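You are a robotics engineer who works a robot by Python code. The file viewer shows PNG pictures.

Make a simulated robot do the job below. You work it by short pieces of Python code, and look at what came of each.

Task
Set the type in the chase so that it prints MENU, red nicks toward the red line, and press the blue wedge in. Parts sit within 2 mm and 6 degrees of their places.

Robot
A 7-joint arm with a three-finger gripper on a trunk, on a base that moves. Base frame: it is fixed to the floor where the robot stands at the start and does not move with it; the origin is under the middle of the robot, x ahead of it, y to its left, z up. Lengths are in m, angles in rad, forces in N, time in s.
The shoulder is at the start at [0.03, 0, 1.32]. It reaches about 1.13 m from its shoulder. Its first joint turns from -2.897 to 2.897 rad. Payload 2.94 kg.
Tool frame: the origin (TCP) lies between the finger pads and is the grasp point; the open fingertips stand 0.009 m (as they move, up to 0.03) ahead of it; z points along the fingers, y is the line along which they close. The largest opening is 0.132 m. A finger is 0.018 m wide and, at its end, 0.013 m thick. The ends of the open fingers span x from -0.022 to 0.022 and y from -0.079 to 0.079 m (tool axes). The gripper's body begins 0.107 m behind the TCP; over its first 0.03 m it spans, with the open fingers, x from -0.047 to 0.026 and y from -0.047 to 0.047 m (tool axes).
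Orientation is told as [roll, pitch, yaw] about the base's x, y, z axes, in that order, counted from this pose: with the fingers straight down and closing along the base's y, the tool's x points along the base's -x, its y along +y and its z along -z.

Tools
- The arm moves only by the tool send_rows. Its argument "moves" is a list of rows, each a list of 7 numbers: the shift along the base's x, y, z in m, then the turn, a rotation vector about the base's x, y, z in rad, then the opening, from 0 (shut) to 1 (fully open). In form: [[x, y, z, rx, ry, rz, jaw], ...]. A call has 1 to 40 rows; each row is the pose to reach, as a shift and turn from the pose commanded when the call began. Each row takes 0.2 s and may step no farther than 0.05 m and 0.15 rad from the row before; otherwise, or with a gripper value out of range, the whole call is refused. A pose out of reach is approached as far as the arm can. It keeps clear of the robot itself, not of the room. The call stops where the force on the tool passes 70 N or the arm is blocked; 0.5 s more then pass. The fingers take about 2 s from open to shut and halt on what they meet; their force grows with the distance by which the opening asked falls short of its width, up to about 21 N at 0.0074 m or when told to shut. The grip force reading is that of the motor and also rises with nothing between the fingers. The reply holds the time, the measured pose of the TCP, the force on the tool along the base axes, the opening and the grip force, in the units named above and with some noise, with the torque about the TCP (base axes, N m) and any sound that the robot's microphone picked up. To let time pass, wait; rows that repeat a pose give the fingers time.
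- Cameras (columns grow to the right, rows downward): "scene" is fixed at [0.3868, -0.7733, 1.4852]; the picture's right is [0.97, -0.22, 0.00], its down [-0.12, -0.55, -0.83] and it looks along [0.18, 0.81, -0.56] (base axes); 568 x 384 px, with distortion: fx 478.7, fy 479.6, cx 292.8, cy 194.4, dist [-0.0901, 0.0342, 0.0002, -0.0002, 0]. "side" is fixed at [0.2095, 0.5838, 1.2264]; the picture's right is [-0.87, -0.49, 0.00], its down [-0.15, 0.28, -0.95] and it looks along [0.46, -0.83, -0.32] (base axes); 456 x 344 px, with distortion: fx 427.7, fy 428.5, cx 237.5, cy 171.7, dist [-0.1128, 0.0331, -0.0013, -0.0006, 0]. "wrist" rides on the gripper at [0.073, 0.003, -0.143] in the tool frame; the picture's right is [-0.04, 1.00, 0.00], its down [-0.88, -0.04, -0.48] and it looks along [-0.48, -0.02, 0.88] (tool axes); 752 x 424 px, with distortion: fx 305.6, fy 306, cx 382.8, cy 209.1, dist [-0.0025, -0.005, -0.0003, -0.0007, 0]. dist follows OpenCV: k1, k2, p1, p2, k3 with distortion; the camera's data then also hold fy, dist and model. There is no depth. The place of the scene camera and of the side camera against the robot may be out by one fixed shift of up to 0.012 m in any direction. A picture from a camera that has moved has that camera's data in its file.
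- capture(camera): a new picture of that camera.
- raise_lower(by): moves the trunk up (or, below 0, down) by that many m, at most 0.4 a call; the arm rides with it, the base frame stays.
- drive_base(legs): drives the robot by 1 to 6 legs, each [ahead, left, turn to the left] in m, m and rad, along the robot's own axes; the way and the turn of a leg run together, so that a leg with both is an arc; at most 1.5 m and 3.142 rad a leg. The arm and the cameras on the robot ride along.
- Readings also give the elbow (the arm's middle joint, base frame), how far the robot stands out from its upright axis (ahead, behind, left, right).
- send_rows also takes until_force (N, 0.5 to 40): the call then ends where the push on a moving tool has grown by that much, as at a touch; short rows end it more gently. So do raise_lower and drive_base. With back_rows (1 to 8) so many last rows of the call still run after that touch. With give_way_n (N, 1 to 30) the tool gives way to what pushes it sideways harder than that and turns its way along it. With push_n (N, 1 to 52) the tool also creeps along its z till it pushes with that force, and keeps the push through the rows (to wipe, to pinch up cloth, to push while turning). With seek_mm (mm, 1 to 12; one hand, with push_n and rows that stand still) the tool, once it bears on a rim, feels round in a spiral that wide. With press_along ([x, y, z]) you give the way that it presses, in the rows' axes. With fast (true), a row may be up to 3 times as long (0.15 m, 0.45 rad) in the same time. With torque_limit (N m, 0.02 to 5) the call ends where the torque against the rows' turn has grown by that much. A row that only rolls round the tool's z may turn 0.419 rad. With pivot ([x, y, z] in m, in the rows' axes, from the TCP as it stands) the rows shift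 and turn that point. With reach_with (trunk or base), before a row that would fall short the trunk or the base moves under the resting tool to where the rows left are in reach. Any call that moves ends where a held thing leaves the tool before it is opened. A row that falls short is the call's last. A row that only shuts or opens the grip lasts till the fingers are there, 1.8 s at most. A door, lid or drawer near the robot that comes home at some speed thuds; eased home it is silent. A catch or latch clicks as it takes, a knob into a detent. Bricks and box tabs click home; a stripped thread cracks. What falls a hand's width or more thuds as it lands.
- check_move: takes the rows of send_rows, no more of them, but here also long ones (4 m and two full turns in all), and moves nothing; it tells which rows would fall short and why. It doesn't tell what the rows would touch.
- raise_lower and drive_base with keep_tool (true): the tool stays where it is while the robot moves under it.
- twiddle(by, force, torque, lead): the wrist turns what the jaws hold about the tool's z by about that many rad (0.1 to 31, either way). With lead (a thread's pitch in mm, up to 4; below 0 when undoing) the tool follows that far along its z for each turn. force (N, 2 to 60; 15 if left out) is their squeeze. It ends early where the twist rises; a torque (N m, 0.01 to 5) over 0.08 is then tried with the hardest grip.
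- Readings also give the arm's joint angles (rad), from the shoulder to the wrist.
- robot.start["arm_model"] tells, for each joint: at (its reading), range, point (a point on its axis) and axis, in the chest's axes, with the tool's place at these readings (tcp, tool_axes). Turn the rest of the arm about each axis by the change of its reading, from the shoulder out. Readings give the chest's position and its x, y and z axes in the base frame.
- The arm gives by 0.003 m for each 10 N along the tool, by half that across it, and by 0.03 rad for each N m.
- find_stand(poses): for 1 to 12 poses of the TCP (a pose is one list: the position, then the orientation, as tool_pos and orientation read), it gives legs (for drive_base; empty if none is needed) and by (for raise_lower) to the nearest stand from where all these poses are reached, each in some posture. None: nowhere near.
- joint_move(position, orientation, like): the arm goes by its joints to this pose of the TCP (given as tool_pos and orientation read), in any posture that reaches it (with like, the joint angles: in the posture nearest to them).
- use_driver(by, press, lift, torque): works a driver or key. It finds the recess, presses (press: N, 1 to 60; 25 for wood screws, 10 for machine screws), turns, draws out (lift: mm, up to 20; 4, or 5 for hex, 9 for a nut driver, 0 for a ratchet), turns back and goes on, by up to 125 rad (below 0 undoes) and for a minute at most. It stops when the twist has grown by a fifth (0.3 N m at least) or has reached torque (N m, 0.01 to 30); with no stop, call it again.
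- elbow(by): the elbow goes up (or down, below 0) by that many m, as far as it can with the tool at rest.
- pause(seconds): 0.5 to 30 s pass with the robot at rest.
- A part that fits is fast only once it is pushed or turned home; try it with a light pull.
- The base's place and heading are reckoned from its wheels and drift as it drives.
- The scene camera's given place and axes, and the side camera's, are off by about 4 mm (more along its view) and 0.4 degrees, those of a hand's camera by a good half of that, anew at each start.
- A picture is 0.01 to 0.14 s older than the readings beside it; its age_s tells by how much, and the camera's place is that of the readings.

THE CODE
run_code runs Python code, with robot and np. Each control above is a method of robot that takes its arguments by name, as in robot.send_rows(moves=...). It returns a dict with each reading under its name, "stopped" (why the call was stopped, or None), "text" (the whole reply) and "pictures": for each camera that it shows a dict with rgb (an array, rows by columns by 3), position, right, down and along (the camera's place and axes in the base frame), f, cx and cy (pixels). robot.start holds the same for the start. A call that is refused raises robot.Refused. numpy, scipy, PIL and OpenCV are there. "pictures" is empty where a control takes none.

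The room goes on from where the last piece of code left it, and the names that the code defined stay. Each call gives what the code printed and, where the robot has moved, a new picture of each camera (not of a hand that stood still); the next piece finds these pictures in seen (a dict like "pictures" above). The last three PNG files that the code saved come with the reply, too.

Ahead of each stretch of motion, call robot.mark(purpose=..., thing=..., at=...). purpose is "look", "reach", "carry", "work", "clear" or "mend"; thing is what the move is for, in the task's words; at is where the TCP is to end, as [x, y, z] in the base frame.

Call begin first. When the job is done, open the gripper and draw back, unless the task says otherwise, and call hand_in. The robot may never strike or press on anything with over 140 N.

Request:
begin()

```text
The code runs in /workdir/runs/start0.
clock: 0.0
tool_pos: [0.3199, -0.4165, 1.1147]
orientation: [-0.003, 0.001, 0.0]
force: [0.4, -0.1, -0.3]
torque: [-0.04, 0.0, 0.02]
finger_gap: 0.1319
grip_force: 0.0
joint angles: [0.997, 0.19, 0.546, 1.735, 0.019, 0.672, -1.012]
elbow: [0.1512, -0.1873, 1.6794]
trunk travel left (down, up): [-0.384, 0.156]
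robot x, y, heading: [-0.002, -0.0007, 0.001]
stands out: [0.383, 0.27, 0.292, 0.505]
chest position: [0.0116, 0.0124, 1.3204]
chest axes: [[1.0, -0.0001, -0.0088], [0.0, 1.0, -0.01], [0.0088, 0.01, 0.9999]]
at 0 s; pictures: scene, wrist, side
```

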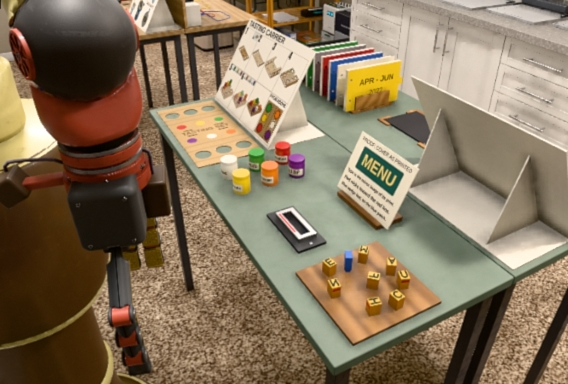

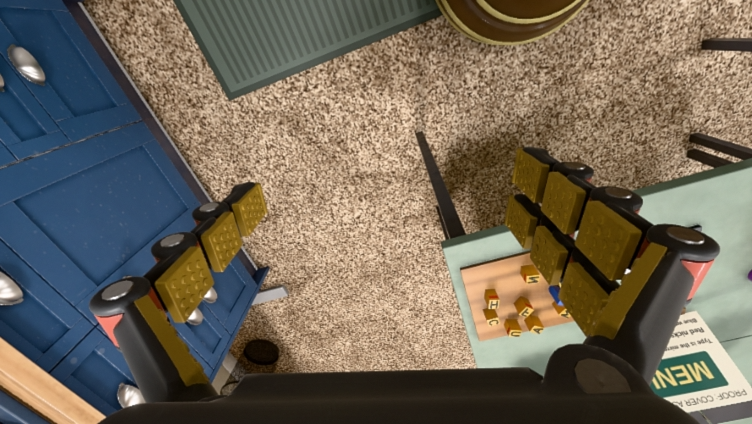

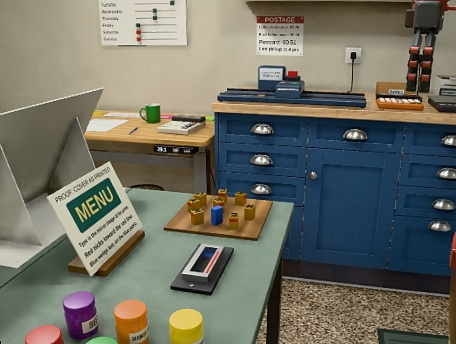

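```python
import cv2, json
from PIL import Image
print(robot.start.keys())
for k,v in robot.start['pictures'].items():
    print(k,{a:(b if a!='rgb' else b.shape) for a,b in v.items()})
print(robot.start['arm_model'])
def crop(p,box,s,name):
    im=Image.fromarray(p['rgb'] if isinstance(p,dict) else p).crop(box)
    im=im.resize((im.width*s,im.height*s),Image.BICUBIC); im.save(name)
P=robot.start['pictures']
crop(P['scene'],(250,120,460,350),5,'a.png')
crop(P['side'],(30,150,300,310),5,'b.png')
crop(P['wrist'],(440,220,752,424),4,'c.png')
```

```text
dict_keys(['stopped', 'text', 'clock', 'tool_pos', 'orientation', 'force', 'torque', 'finger_gap', 'grip_force', 'joint angles', 'elbow', 'trunk travel left (down, up)', 'robot x, y, heading', 'stands out', 'chest position', 'chest axes', 'pictures', 'arm_model'])
scene {'position': array([ 0.3868, -0.7733,  1.4852]), 'right': array([ 0.9749, -0.2228,  0.    ]), 'down': array([-0.1246, -0.5452, -0.829 ]), 'along': array([ 0.1847,  0.8082, -0.5592]), 'f': 478.7, 'cx': 292.8, 'cy': 194.4, 'fy': 479.6, 'dist': array([-0.0901,  0.0342,  0.0002, -0.0002,  0.    ]), 'model': 'radial', 'age_s': 0.101, 'rgb': (384, 568, 3)}
wrist {'position': array([ 0.2463, -0.4126,  1.2573]), 'right': array([ 0.0423,  0.9991, -0.0027]), 'down': array([ 0.8795, -0.0359,  0.4746]), 'along': array([ 0.4741, -0.0224, -0.8801]), 'f': 305.6, 'cx': 382.8, 'cy': 209.1, 'fy': 306.0, 'dist': array([-0.0025, -0.005 , -0.0003, -0.0007,  0.    ]), 'model': 'radial', 'age_s': 0.087, 'rgb': (424, 752, 3)}
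side {'position': array([0.2095, 0.5838, 1.2264]), 'right': array([-0.8728, -0.488 ,  0.    ]), 'down': array([-0.1542,  0.2758, -0.9488]), 'along': array([ 0.463 , -0.8281, -0.316 ]), 'f': 427.7, 'cx': 237.5, 'cy': 171.7, 'fy': 428.5, 'dist': array([-0.1128,  0.0331, -0.0013, -0.0006,  0.    ]), 'model': 'radial', 'age_s': 0.077, 'rgb': (344, 456, 3)}
{'at': [0.99746, 0.18989, 0.54716, 1.73538, 0.01868, 0.67143, -1.01212], 'range': [[-2.86234, 2.86234], [-1.46608, 2.05949], [-0.45379, 1.65806], [0.03491, 2.56563], [-2.86234, 2.86234], [-2.00713, 2.00713], [-3.00197, 3.00197]], 'point': [[0.02, -0.0114, -0.1795], [0.0184, -0.0132, -0.0016], [0.0394, -0.0508, 0.2179], [0.1364, -0.2043, 0.3548], [0.1993, -0.2997, 0.2766], [0.2957, -0.4438, 0.0558], [0.2969, -0.4425, -0.0142]], 'axis': [[0.0088, 0.01, -0.9999], [0.84, 0.5425, 0.0128], [0.84, 0.5425, 0.0128], [0.84, 0.5425, 0.0128], [0.3434, -0.5133, -0.7865], [0.8477, 0.5299, 0.0243], [0.0174, 0.018, -0.9997]], 'slides': [False, False, False, False, False, False, False], 'tcp': [0.3003, -0.4389, -0.2121], 'tool_axes': [[-0.9998, 0.0001, -0.0174], [-0.0002, 0.9998, 0.018], [0.0174, 0.018, -0.9997]]}
at 0 s; pictures: a.png, b.png, c.png
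```

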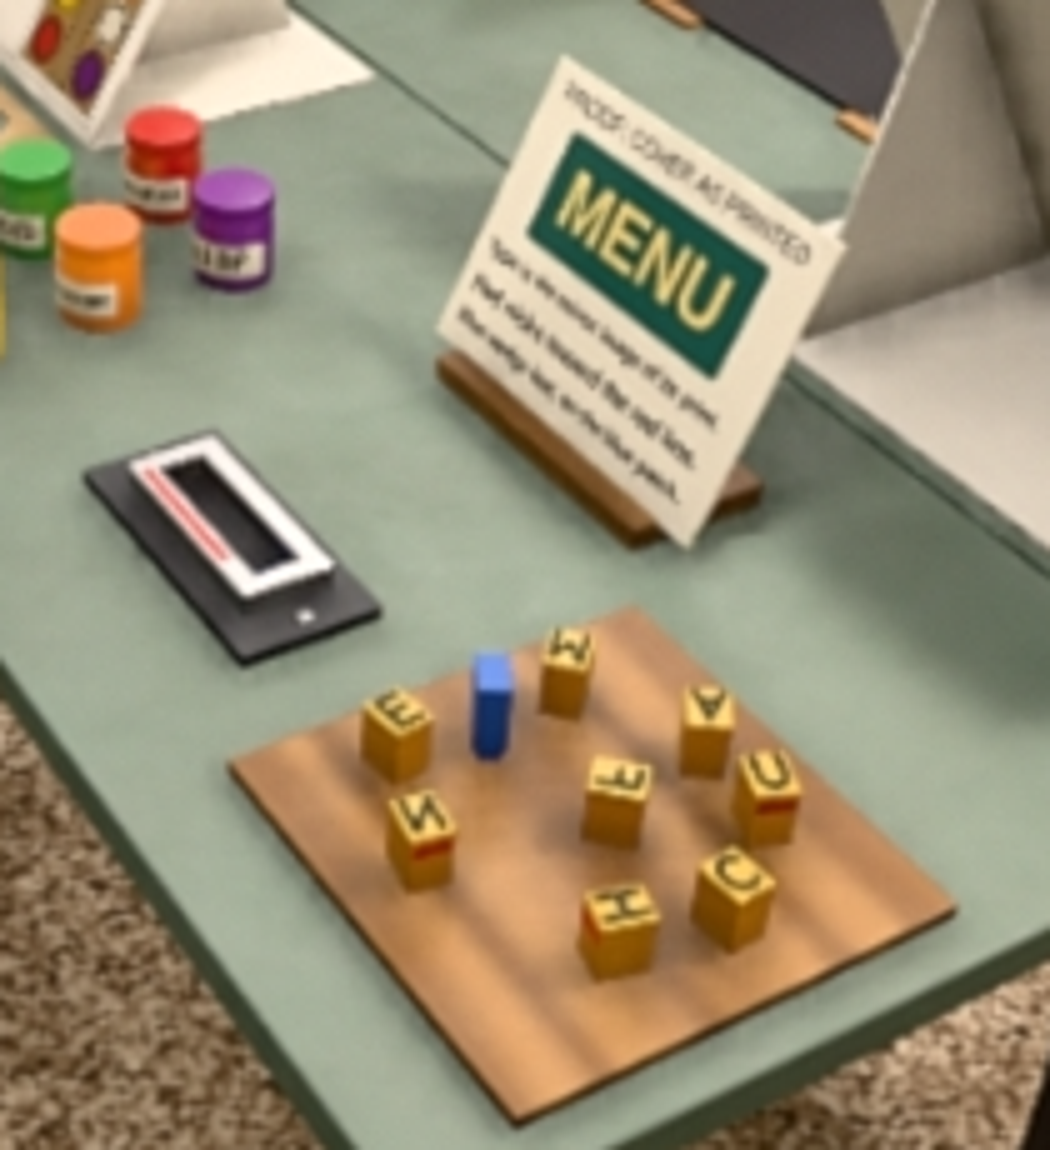

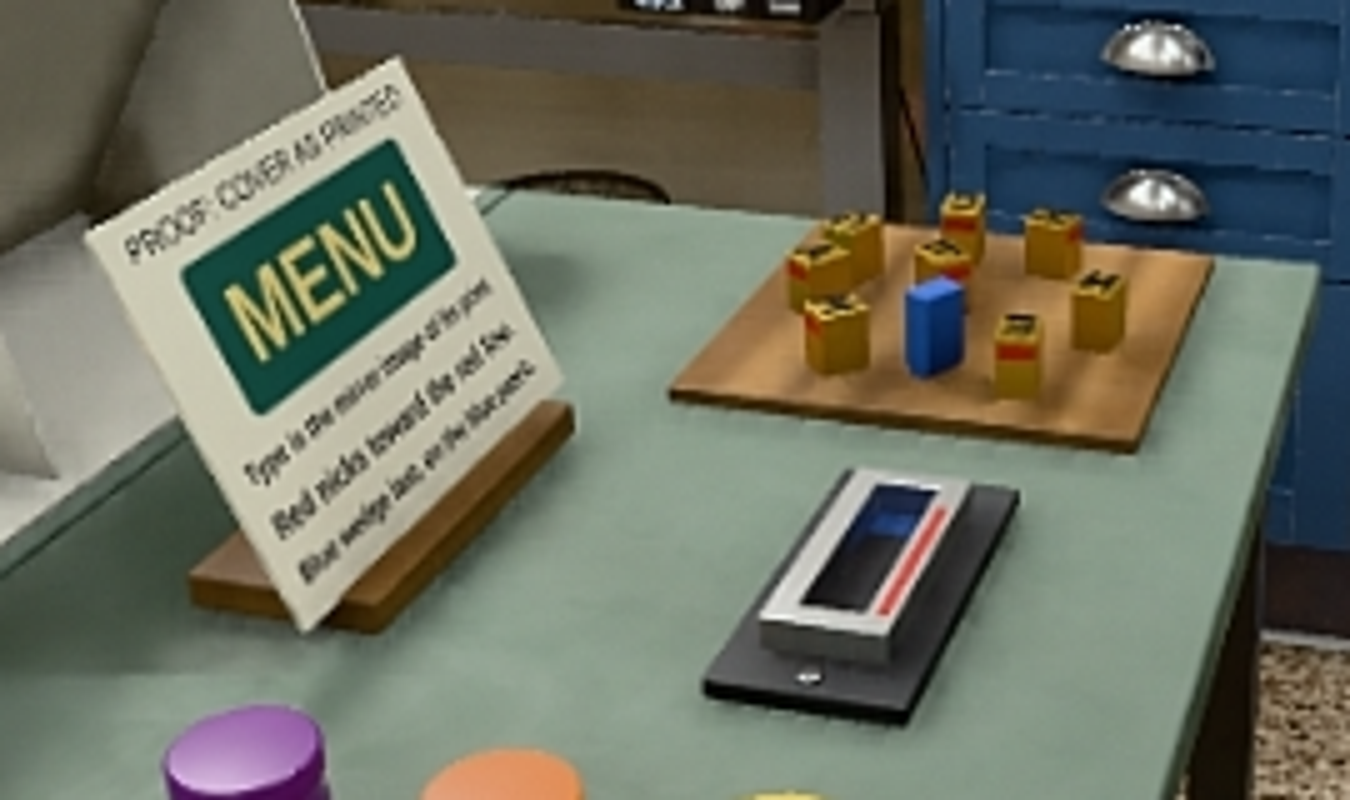

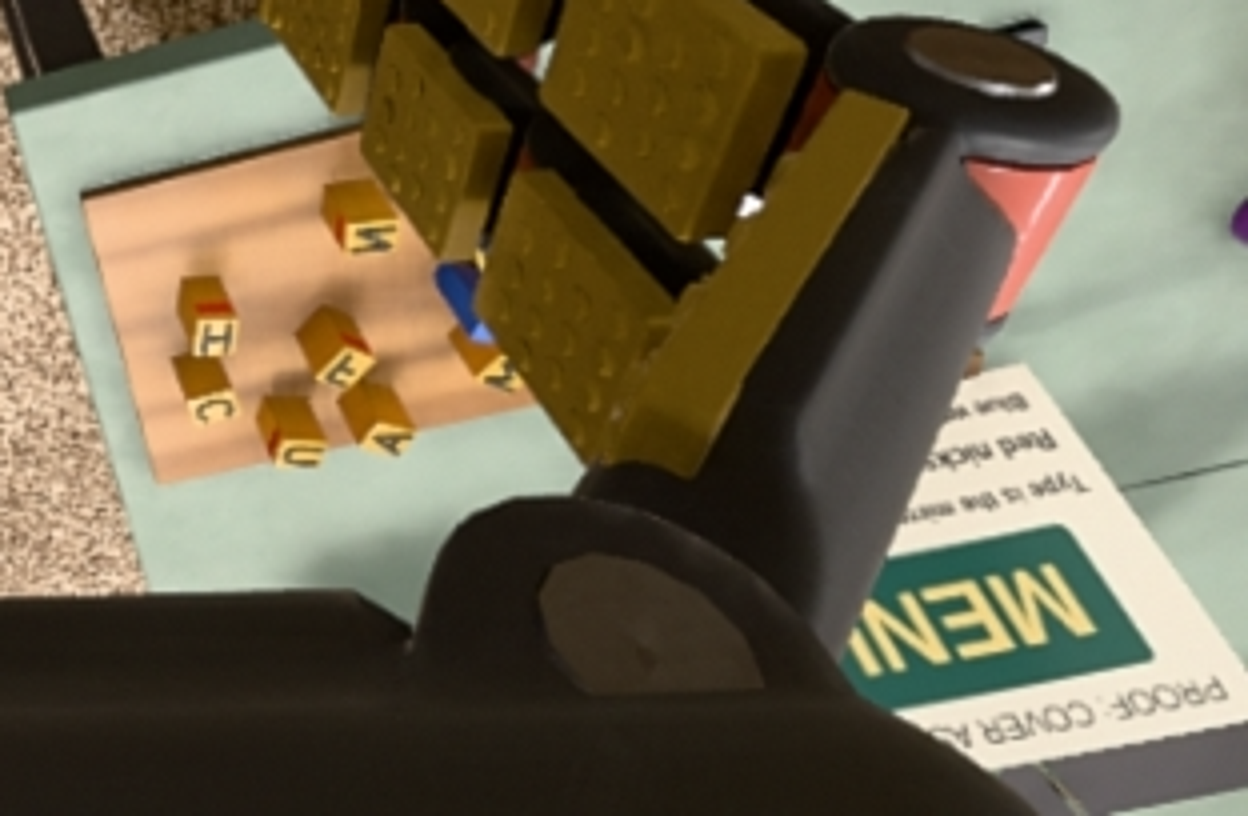

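```python
def avg(cam,n=8):
    ps=[robot.capture(camera=cam)['pictures'][cam] for _ in range(n)]
    p=dict(ps[0]); p['rgb']=np.mean([q['rgb'].astype(float) for q in ps],0).round().astype(np.uint8)
    for k in ('position','right','down','along'):
        p[k]=np.mean([q[k] for q in ps],0)
    return p
def Kd(p): return np.array([[p['f'],0,p['cx']],[0,p['fy'],p['cy']],[0,0,1.]]),np.array(p['dist'],float)
def Rm(p):
    R=np.array([p['right'],p['down'],p['along']],float); U,_,Vt=np.linalg.svd(R); return U@Vt
def ray(p,uv):
    K,d=Kd(p); x=cv2.undistortPoints(np.array([[uv]],float),K,d)[0,0]
    v=Rm(p).T@np.array([x[0],x[1],1.]); return np.array(p['position'],float),v/np.linalg.norm(v)
def proj(p,X):
    K,d=Kd(p); X=np.atleast_2d(np.array(X,float)); Xc=(X-p['position'])@Rm(p).T
    return cv2.projectPoints(Xc,np.zeros(3),np.zeros(3),K,d)[0][:,0]
def onz(p,uv,z):
    o,v=ray(p,uv); return o+v*(z-o[2])/v[2]
def tri(obs):
    A=np.zeros((3,3));b=np.zeros(3);rs=[ray(p,uv) for p,uv in obs]
    for o,v in rs:
        M=np.eye(3)-np.outer(v,v);A+=M;b+=M@o
    X=np.linalg.solve(A,b)
    return X,[float(np.linalg.norm(np.cross(X-o,v))) for o,v in rs]
def crop(p,box,s,name):
    a=p['rgb'] if isinstance(p,dict) else p
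    c=cv2.resize(a[box[1]:box[3],box[0]:box[2]],None,fx=s,fy=s,interpolation=cv2.INTER_CUBIC)
    if name: Image.fromarray(c).save(name)
    return c
def un(uv,box,s): return ((uv[0]+.5)/s-.5+box[0],(uv[1]+.5)/s-.5+box[1])
np.set_printoptions(precision=4,suppress=True)
S0=avg('scene');D0=avg('side');W0=avg('wrist')
crop(S0,(290,230,450,350),8,'a.png')
crop(D0,(155,180,285,300),9,'b.png')
crop(S0,(255,195,345,265),12,'c.png')
bs=(250,120,460,350);bd=(30,150,300,310)
pairs={'board near-left':((230,765),(1138,443)),'board far-left':((635,605),(670,390)),'board near-right':((520,1117),(1213,256)),
'wedge top':((492,668),(935,287)),'E':((398,710),(1020,324)),'N':((422,812),(1099,281)),'M':((570,647),(838,304)),'U':((769,773),(852,219)),
'ch1':((130,462),(890,634)),'ch2':((215,433),(760,617)),'ch3':((334,567),(852,470)),'ch4':((246,598),(970,480))}
for k,(a,b) in pairs.items():
    print(k,*tri([(S0,un(a,bs,5)),(D0,un(b,bd,5))]))
print(robot.capture(camera='scene')['text'])
```

```text
board near-left [ 0.5466 -0.1     0.8337] [0.0003450098254669327, 0.00034500982546688367]
board far-left [ 0.7371 -0.0443  0.8349] [0.00042891597324499044, 0.0004289159732451806]
board near-right [ 0.602  -0.2895  0.835 ] [6.234568646717575e-05, 6.234568646734677e-05]
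wedge top [ 0.6479 -0.1123  0.8749] [0.0007172842586106922, 0.0007172842586108589]
E [ 0.6094 -0.1165  0.8648] [0.0008564406338964123, 0.0008564406338962379]
N [ 0.602  -0.1721  0.8651] [0.0006699568708928175, 0.000669956870893159]
M [ 0.6864 -0.0965  0.8649] [0.0006888828222006575, 0.0006888828222005143]
U [ 0.7356 -0.1811  0.8646] [0.001388747115536304, 0.00138874711553652]
ch1 [0.5434 0.0856 0.8491] [4.179669850447237e-05, 4.1796698504284826e-05]
ch2 [0.5856 0.0986 0.8494] [6.72655261010816e-05, 6.726552610101781e-05]
ch3 [ 0.616  -0.0036  0.8471] [0.0021556576992826006, 0.0021556576992825148]
ch4 [ 0.5736 -0.0174  0.8482] [0.0014456277816114885, 0.0014456277816113005]
taken
at 0 s; pictures: a.png, b.png, c.png
```

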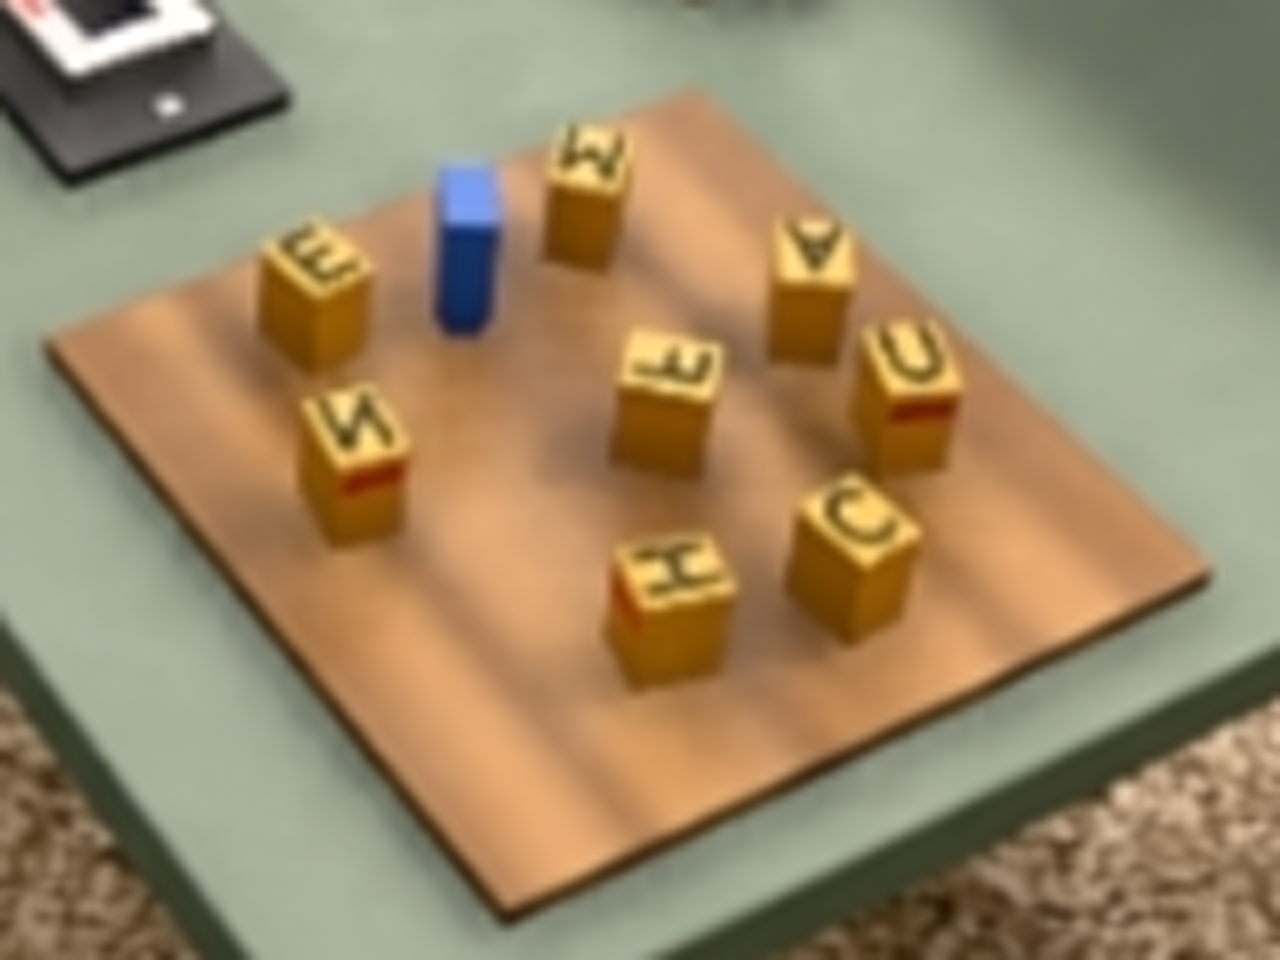

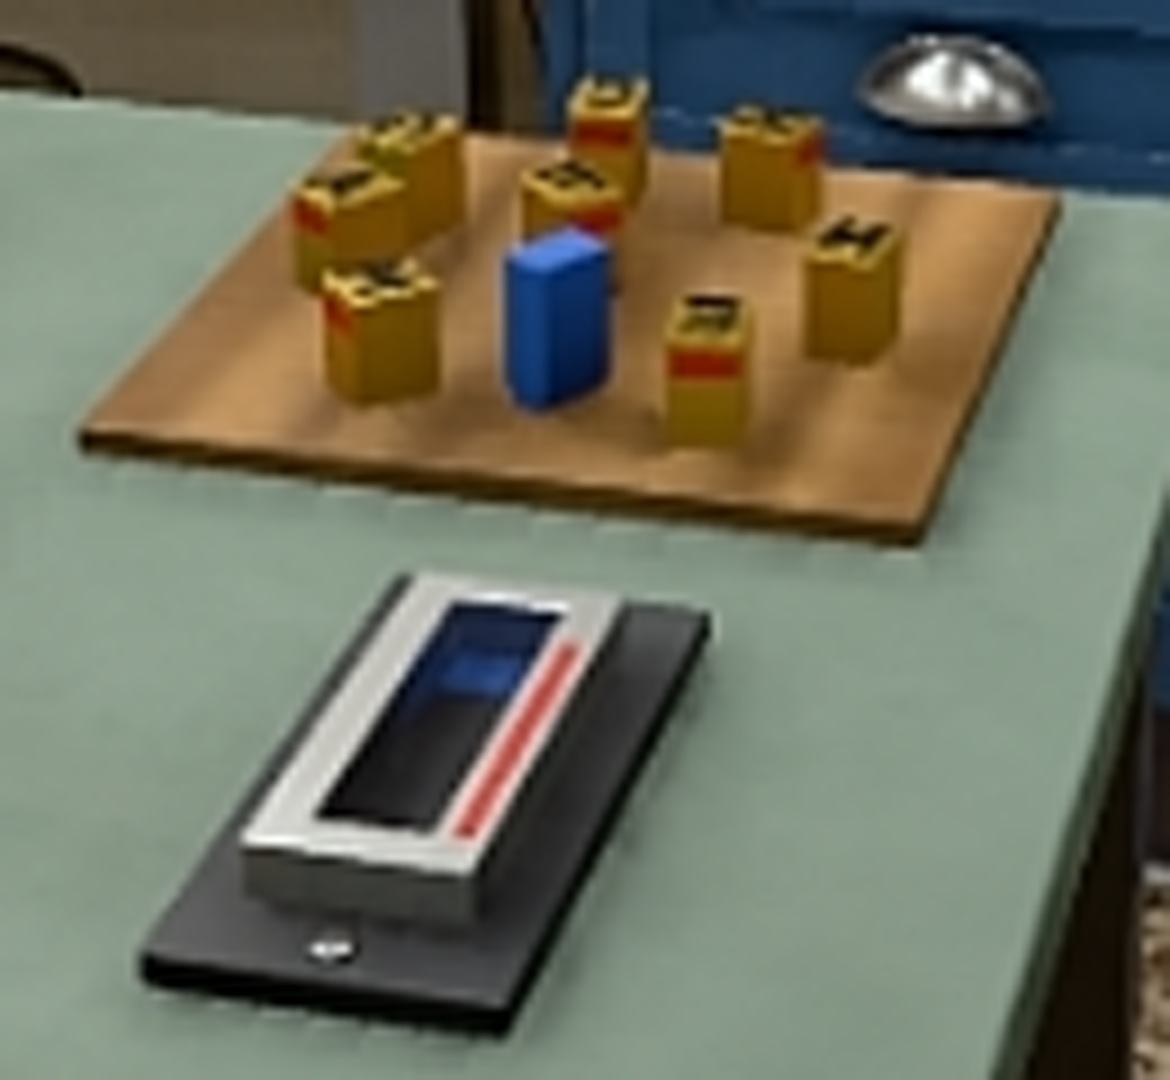

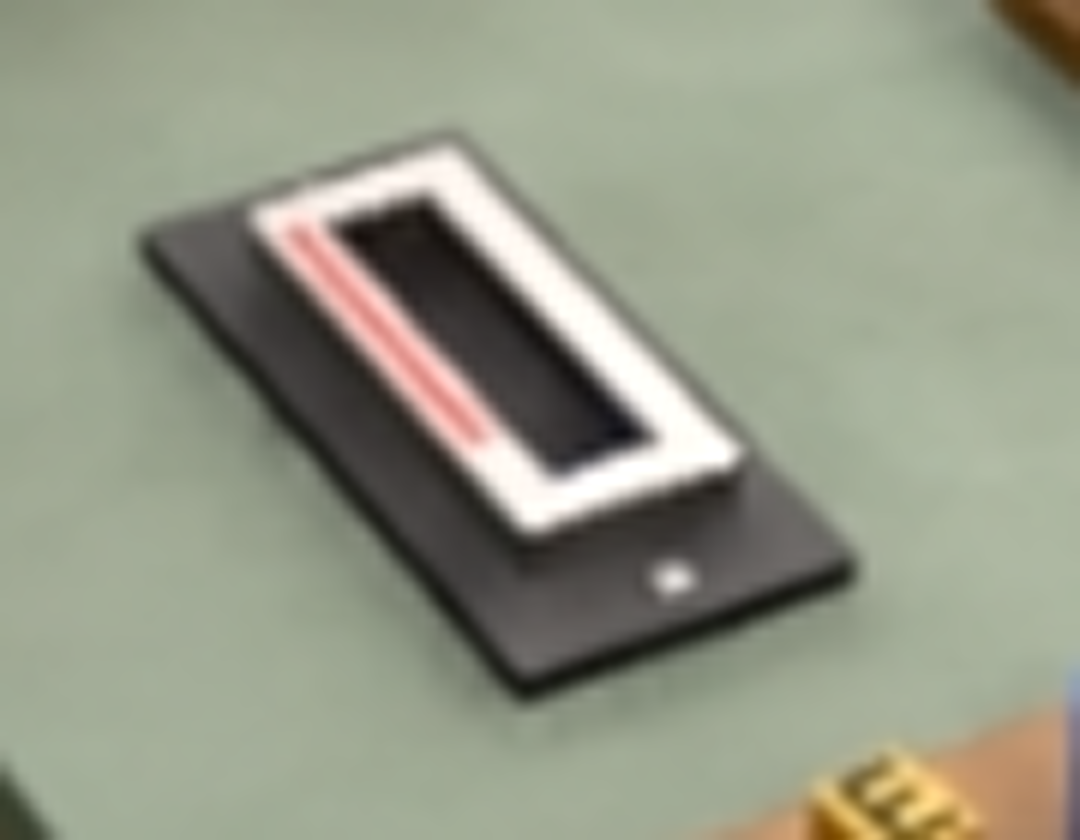

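```python
def rect(p,c,z,half,res,ang=0,name=None,grid=0.01):
    # top view: up = +x(rotated by ang), left = +y
    hx,hy=(half,half) if np.isscalar(half) else half
    nr,nc=int(round(2*hx/res)),int(round(2*hy/res))
    a=hx-(np.arange(nr)+.5)*res; b=hy-(np.arange(nc)+.5)*res
    A,B=np.meshgrid(a,b,indexing='ij'); ca,sa=np.cos(ang),np.sin(ang)
    X=np.stack([c[0]+A*ca-B*sa,c[1]+A*sa+B*ca,np.full_like(A,z)],-1).reshape(-1,3)
    uv=fproj(p,X).reshape(nr,nc,2).astype(np.float32)
    im=cv2.remap(p['rgb'],uv[...,0],uv[...,1],cv2.INTER_CUBIC)
    if grid:
        for g in np.arange(-int(hx/grid),int(hx/grid)+1)*grid:
            for h in np.arange(-int(hy/grid),int(hy/grid)+1)*grid:
                cv2.circle(im,(int((hy-h)/res),int((hx-g)/res)),3 if abs(g)+abs(h)<1e-9 else 1,(0,255,255),-1)
    if name: Image.fromarray(im).save(name)
    return im
def fproj(p,X):
    Xc=(np.atleast_2d(X)-p['position'])@Rm(p).T
    x=Xc[:,0]/Xc[:,2];y=Xc[:,1]/Xc[:,2];k1,k2,p1,p2,k3=p['dist'];r2=x*x+y*y
    f=1+k1*r2+k2*r2*r2+k3*r2**3
    return np.stack([p['f']*(x*f+2*p1*x*y+p2*(r2+2*x*x))+p['cx'],p['fy']*(y*f+p1*(r2+2*y*y)+2*p2*x*y)+p['cy']],1)
rect(S0,(0.67,-0.16),0.865,0.11,0.0002,name='a.png')
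crop(D0,(380,0,456,130),8,'b.png')
crop(S0,(60,180,200,384),5,'c.png')
for k,(a,b) in {'card tl':((563,55),(87,234)),'card tr':((846,243),(398,57)),'card bl':((437,330),(302,632)),'card br':((690,548),(563,385))}.items():
    print(k,*tri([(S0,un(a,bs,5)),(D0,un(b,bd,5))]))
bw=(440,220,752,424)
print(onz(W0,un((370,238),bw,4),0.865),onz(W0,un((301,455),bw,4),0.865),onz(W0,un((82,198),bw,4),0.835))
print(tri([(S0,un((422,812),bs,5)),(W0,un((370,238),bw,4))]))
```

```text
card tl [0.7769 0.1901 0.9771] [0.0011839209199913604, 0.001183920919991631]
card tr [ 0.8324 -0.0019  0.9771] [0.0004288585905466759, 0.0004288585905465014]
card bl [0.7173 0.1742 0.8408] [0.002176063714819182, 0.002176063714819139]
card br [ 0.7723 -0.0182  0.8396] [0.0004955251800371025, 0.0004955251800369083]
[ 0.6    -0.1797  0.865 ] [ 0.7312 -0.1868  0.865 ] [ 0.5988 -0.2927  0.835 ]
(array([ 0.5982, -0.1801,  0.8697]), [0.0024111598716761782, 0.002411159871676108])
at 0 s; pictures: a.png, b.png, c.png
```

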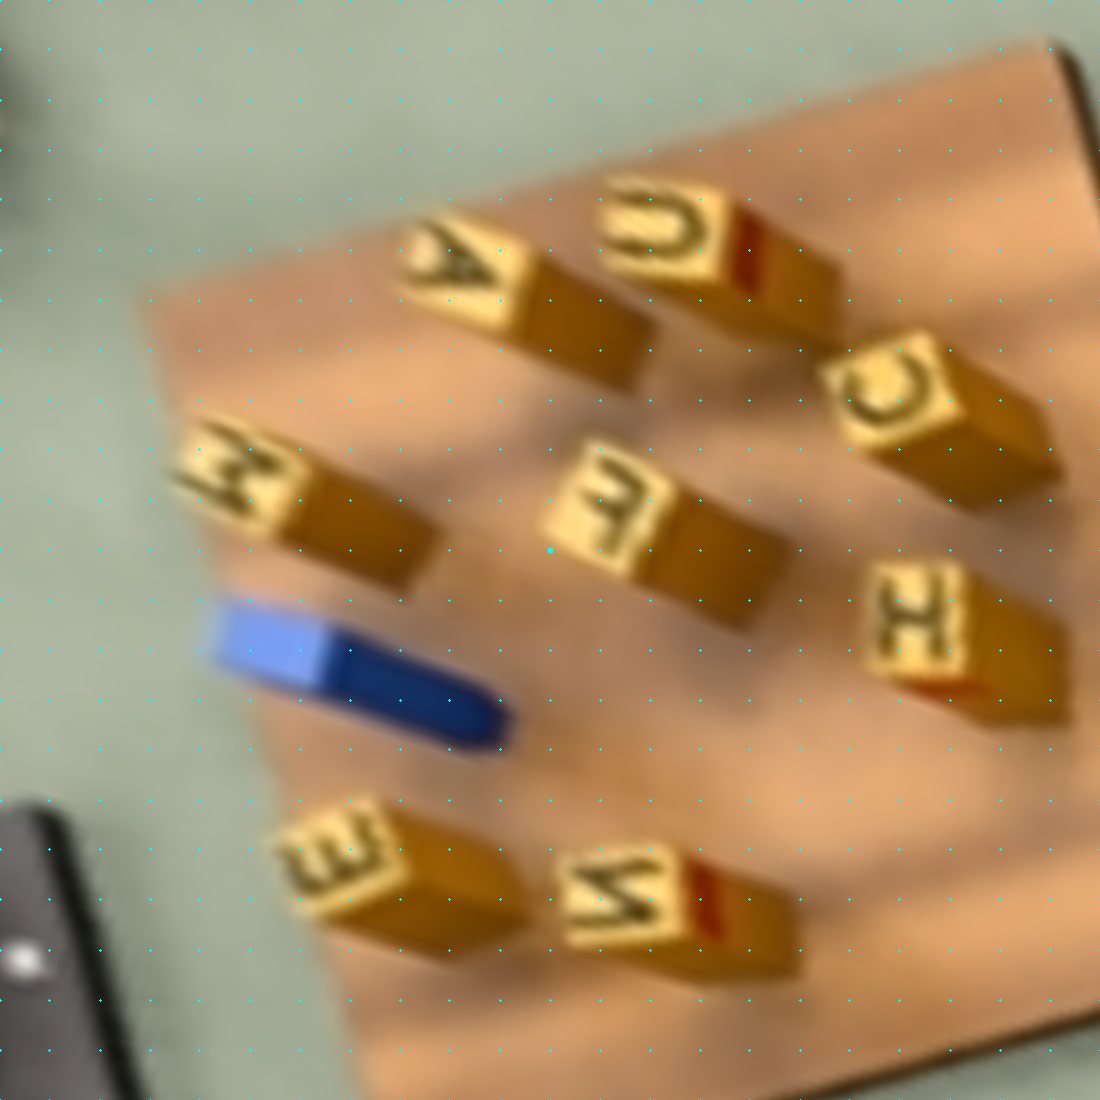

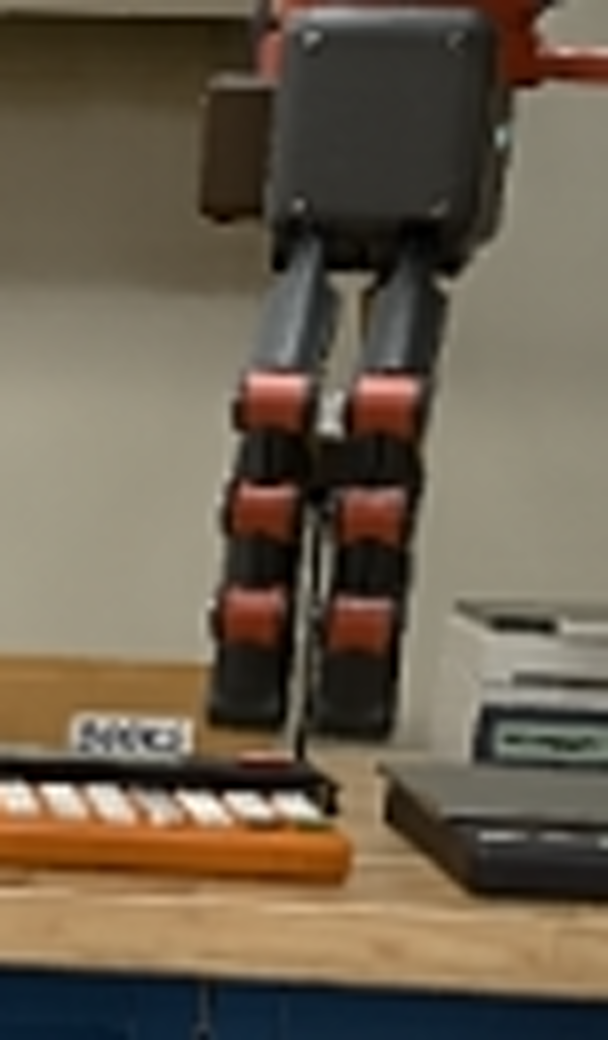

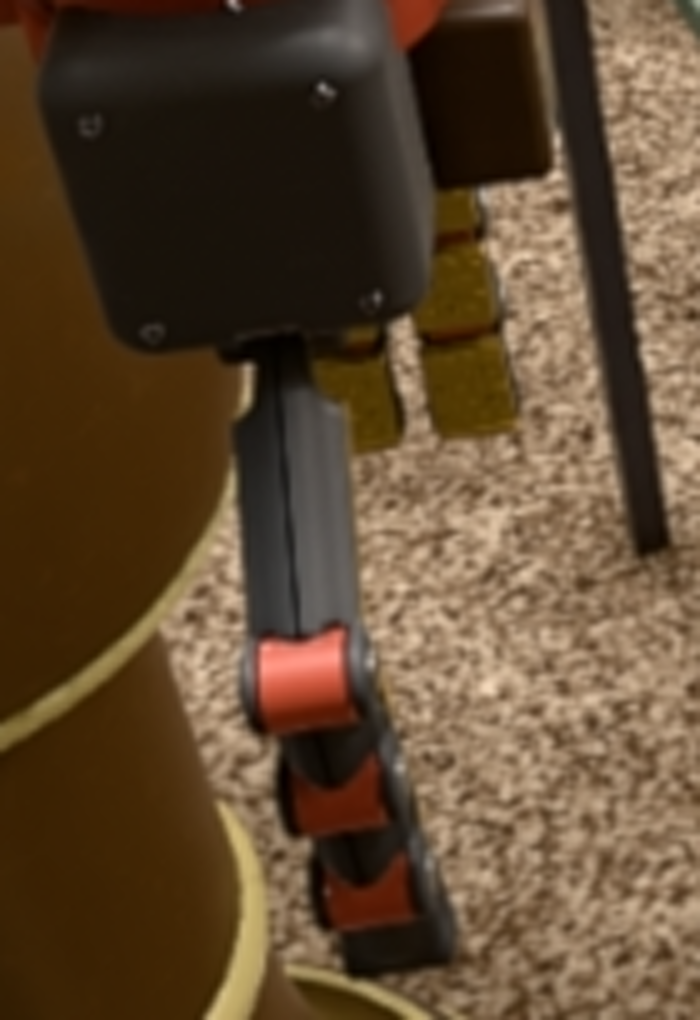

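```python
from scipy.spatial.transform import Rotation as Rot
r=robot.capture(camera='wrist'); print(r.keys())
ps=[robot.capture(camera='wrist')['pictures']['wrist'] for _ in range(5)]
for p in ps: print(p['position'],p['right'],p['along'],p['age_s'])
print(np.std([p['rgb'].astype(float) for p in ps],0).mean())
R0=np.diag([-1.,1,-1])
def Rtool(o): return Rot.from_euler('xyz',o).as_matrix()@R0
st=robot.start
Rt=Rtool(st['orientation']); w=st['pictures']['wrist']
print(Rt.T@(w['position']-np.array(st['tool_pos'])), Rm(w)@Rt)
d=np.array([0.732,-0.187,0.93])-st['tool_pos']
print(robot.check_move(moves=[[*d,0,0,-0.14,0.25],[*(d+[0,0,-0.07]),0,0,-0.14,0.25],[*(np.array([0.57,0.07,0.88])-st['tool_pos']),0,0,-1.29,0.25],[*(np.array([0.57,0.07,0.88])-st['tool_pos']),0,0,0.3,0.25],[*(np.array([0.57,0.07,0.88])-st['tool_pos']),0,0,1.86,0.25]])['text'])
```

```text
dict_keys(['stopped', 'text', 'taken', 'pictures'])
[ 0.2463 -0.4126  1.2573] [ 0.0423  0.9991 -0.0027] [ 0.4741 -0.0224 -0.8801] 0.087
[ 0.2463 -0.4126  1.2573] [ 0.0423  0.9991 -0.0027] [ 0.4741 -0.0224 -0.8801] 0.087
[ 0.2463 -0.4126  1.2573] [ 0.0423  0.9991 -0.0027] [ 0.4741 -0.0224 -0.8801] 0.087
[ 0.2463 -0.4126  1.2573] [ 0.0423  0.9991 -0.0027] [ 0.4741 -0.0224 -0.8801] 0.087
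[ 0.2463 -0.4126  1.2573] [ 0.0423  0.9991 -0.0027] [ 0.4741 -0.0224 -0.8801] 0.087
1.9256752053199087
[ 0.0737  0.0035 -0.1425] [[-0.0423  0.9991 -0.0003]
 [-0.879  -0.0374 -0.4754]
 [-0.475  -0.0198  0.8798]]
every row is in reach
at 0 s; pictures: scene, wrist, side
```

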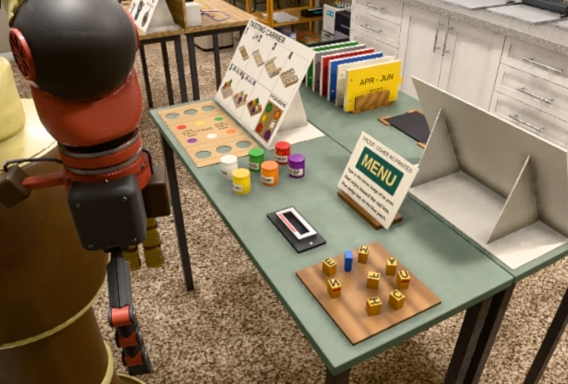

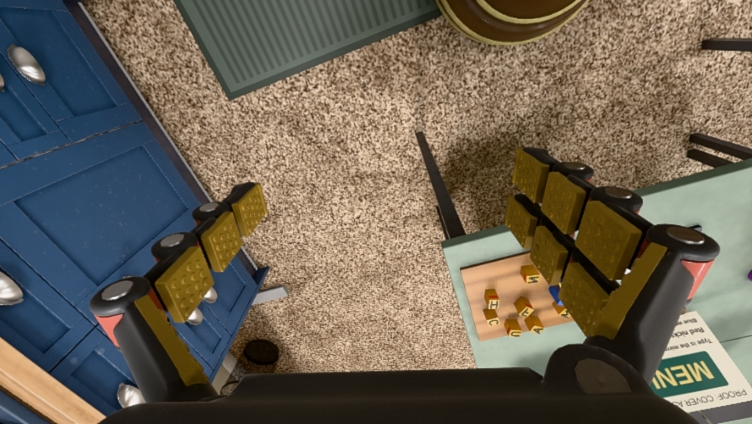

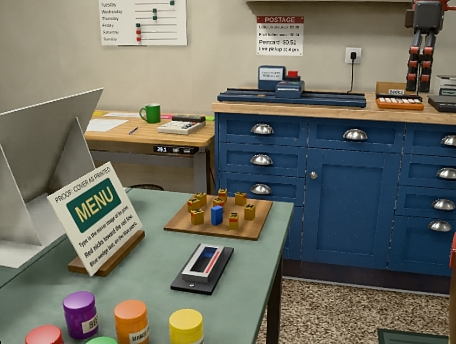

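```python
CMD={'p':np.array([0.32,-0.4165,1.1147]),'R':Rot.identity(),'j':1.0}
LOG=[]
def rz(deg): return Rot.from_euler('z',deg,degrees=True)
def show(r):
    print('stopped',r['stopped'],'| t',r['clock'],'pos',r['tool_pos'],'ori(deg)',np.degrees(r['orientation']).round(2),'F',r['force'],'T',r['torque'],'gap',r['finger_gap'],'grip',r['grip_force'])
def send(poses,**kw):
    rows=[[*(np.array(p)-CMD['p']),*(R*CMD['R'].inv()).as_rotvec(),j] for p,R,j in poses]
    r=robot.send_rows(moves=[[float(x) for x in row] for row in rows],**kw)
    CMD.update(p=np.array(poses[-1][0],float),R=poses[-1][1],j=poses[-1][2])
    LOG.append((dict(CMD),r)); show(r); return r
def line(p,R,j,n,ease=True,jfirst=False):
    p=np.array(p,float); rv=(R*CMD['R'].inv()).as_rotvec(); out=[]
    for i in range(1,n+1):
        t=i/n; s=(1-np.cos(np.pi*t))/2 if ease else t
        out.append((CMD['p']+s*(p-CMD['p']),Rot.from_rotvec(s*rv)*CMD['R'],j if jfirst else CMD['j']+min(1,t*1.3)*(j-CMD['j'])))
    return out
tgt=[0.731,-0.187,0.935]
robot.mark(purpose='reach',thing='type U',at=[0.731,-0.187,0.875])
r=send(line(tgt,rz(-8),0.24,18))
print(r['text'])
W1=avg('wrist');S1=avg('scene');D1=avg('side')
crop(W1,(180,0,752,424),2,'a.png')
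crop(S1,(340,180,460,310),8,'b.png')
crop(D1,(150,120,280,240),8,'c.png')
```

```text
stopped None | t 4.7 pos [0.7283, -0.1876, 0.9327] ori(deg) [-0.29  0.11 -7.73] F [-1.2, 0.5, 0.9] T [0.0, -0.01, 0.04] gap 0.0313 grip 0.1
clock: 4.7
tool_pos: [0.7283, -0.1876, 0.9327]
orientation: [-0.005, 0.002, -0.135]
force: [-1.2, 0.5, 0.9]
torque: [0.0, -0.01, 0.04]
finger_gap: 0.0313
grip_force: 0.1
joint angles: [0.286, 0.887, 0.428, 1.073, 0.016, 0.747, -0.162]
elbow: [0.4166, -0.1115, 1.4741]
joints allow a turn about the tool's z of: [3.142, -2.793]
trunk travel left (down, up): [-0.384, 0.156]
robot x, y, heading: [-0.002, -0.0007, 0.001]
stands out: [0.791, 0.27, 0.295, 0.27]
chest position: [0.015, 0.0159, 1.3214]
chest axes: [[0.9999, -0.0001, -0.0124], [0.0, 0.9999, -0.0116], [0.0124, 0.0116, 0.9999]]
at 5 s; pictures: scene, wrist, side, a.png, b.png, c.png
```

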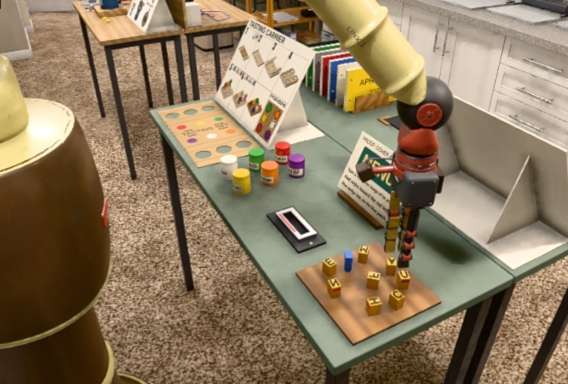

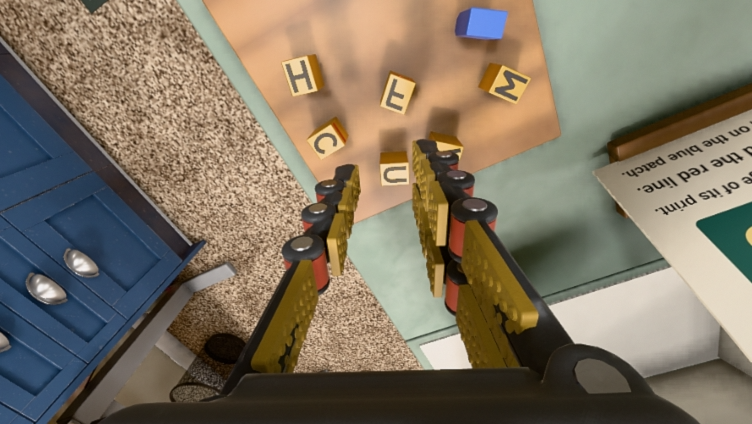

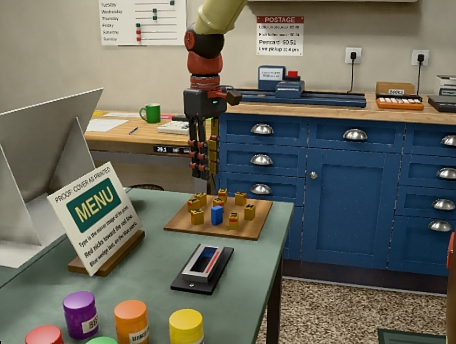

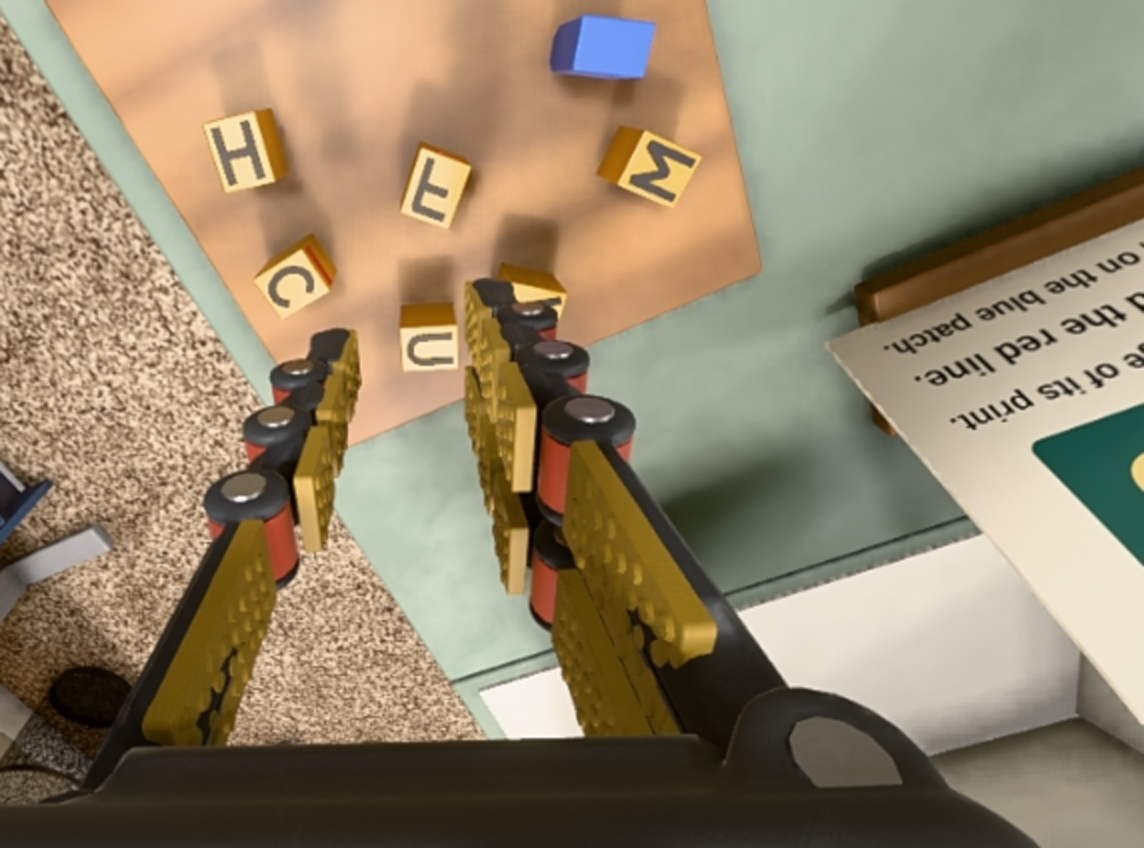

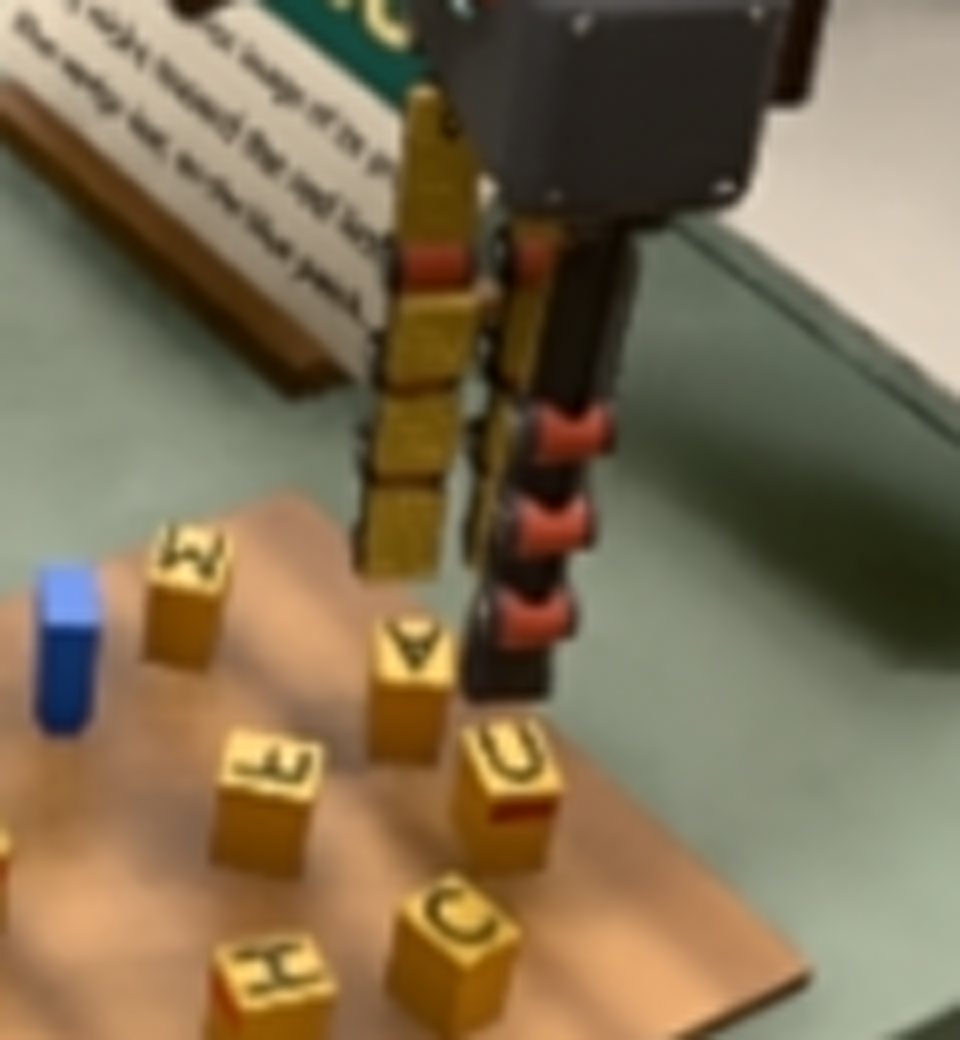

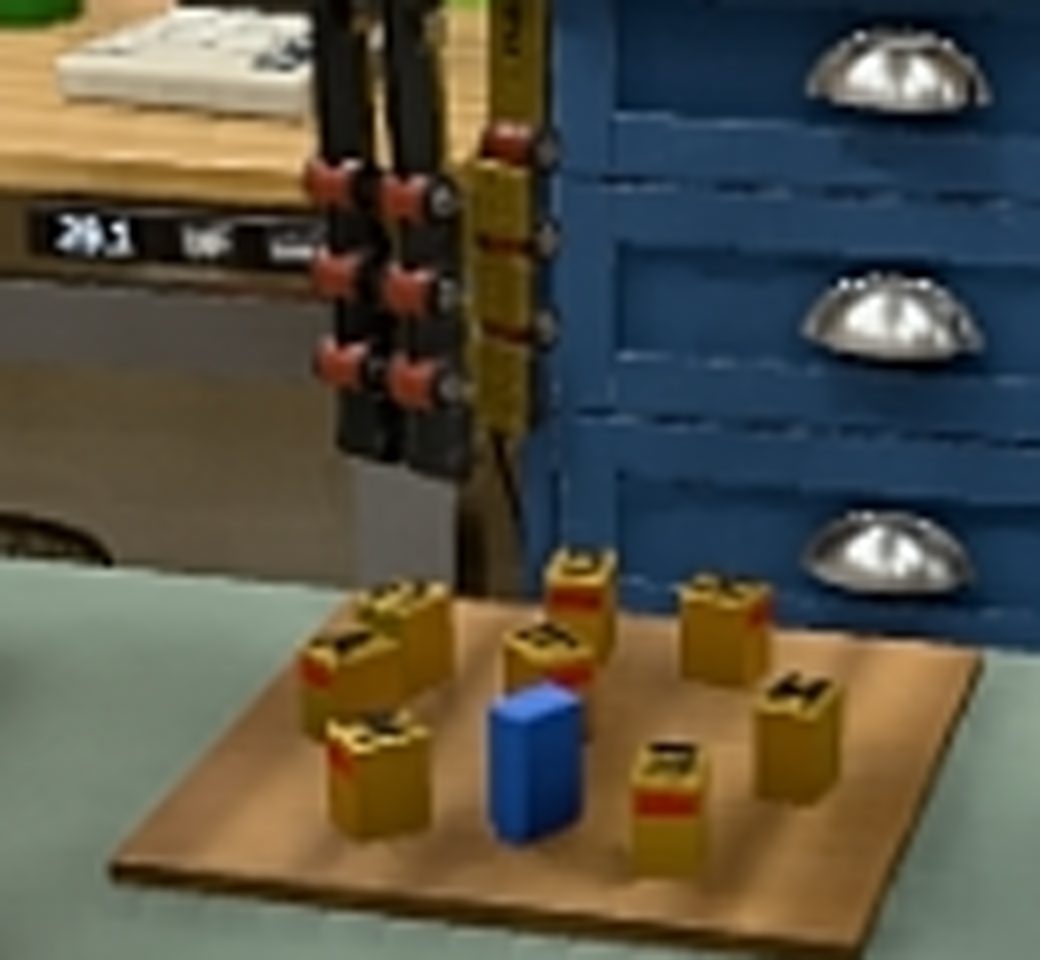

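```python
crop(W1,(320,125,480,225),8,'a.png')
crop(W1,(440,0,570,150),8,'b.png')
crop(W1,(270,40,430,170),8,'c.png')
b1=(340,180,460,310);b2=(150,120,280,240);b3=(180,0,752,424)
# centres
bs2=(290,230,450,350);bd2=(155,180,285,300)
C={'U':((911,353),(411,130),(430,349)),'M':((590,155),(381,278),(660,170)),'F':((671,365),(572,177),(436,187)),'H':((674,569),(770,125),(239,152)),'C':((858,517),(610,93),(292,285)),'Wd':((468,193),(557,249),(613,47))}
for k,(a,b,c) in C.items():
    X,_=tri([(S0,un(a,bs2,8)),(D0,un(b,bd2,9))]); print(k,X,onz(W1,un(c,b3,2),X[2]),onz(W1,un(c,b3,2),X[2])-X)
```

```text
U [ 0.7354 -0.1802  0.8642] [ 0.741  -0.1799  0.8642] [0.0056 0.0003 0.    ]
M [ 0.6864 -0.0958  0.8649] [ 0.6929 -0.0976  0.8649] [ 0.0065 -0.0018  0.    ]
F [ 0.6798 -0.1708  0.8648] [ 0.6855 -0.1691  0.8648] [0.0057 0.0017 0.    ]
H [ 0.6574 -0.2308  0.8631] [ 0.6644 -0.2295  0.8631] [0.0069 0.0013 0.    ]
C [ 0.7029 -0.2265  0.8646] [ 0.7088 -0.2237  0.8646] [0.0059 0.0028 0.    ]
Wd [ 0.6483 -0.1125  0.8741] [ 0.6561 -0.1144  0.8741] [ 0.0078 -0.0019  0.    ]
at 5 s; pictures: a.png, b.png, c.png
```

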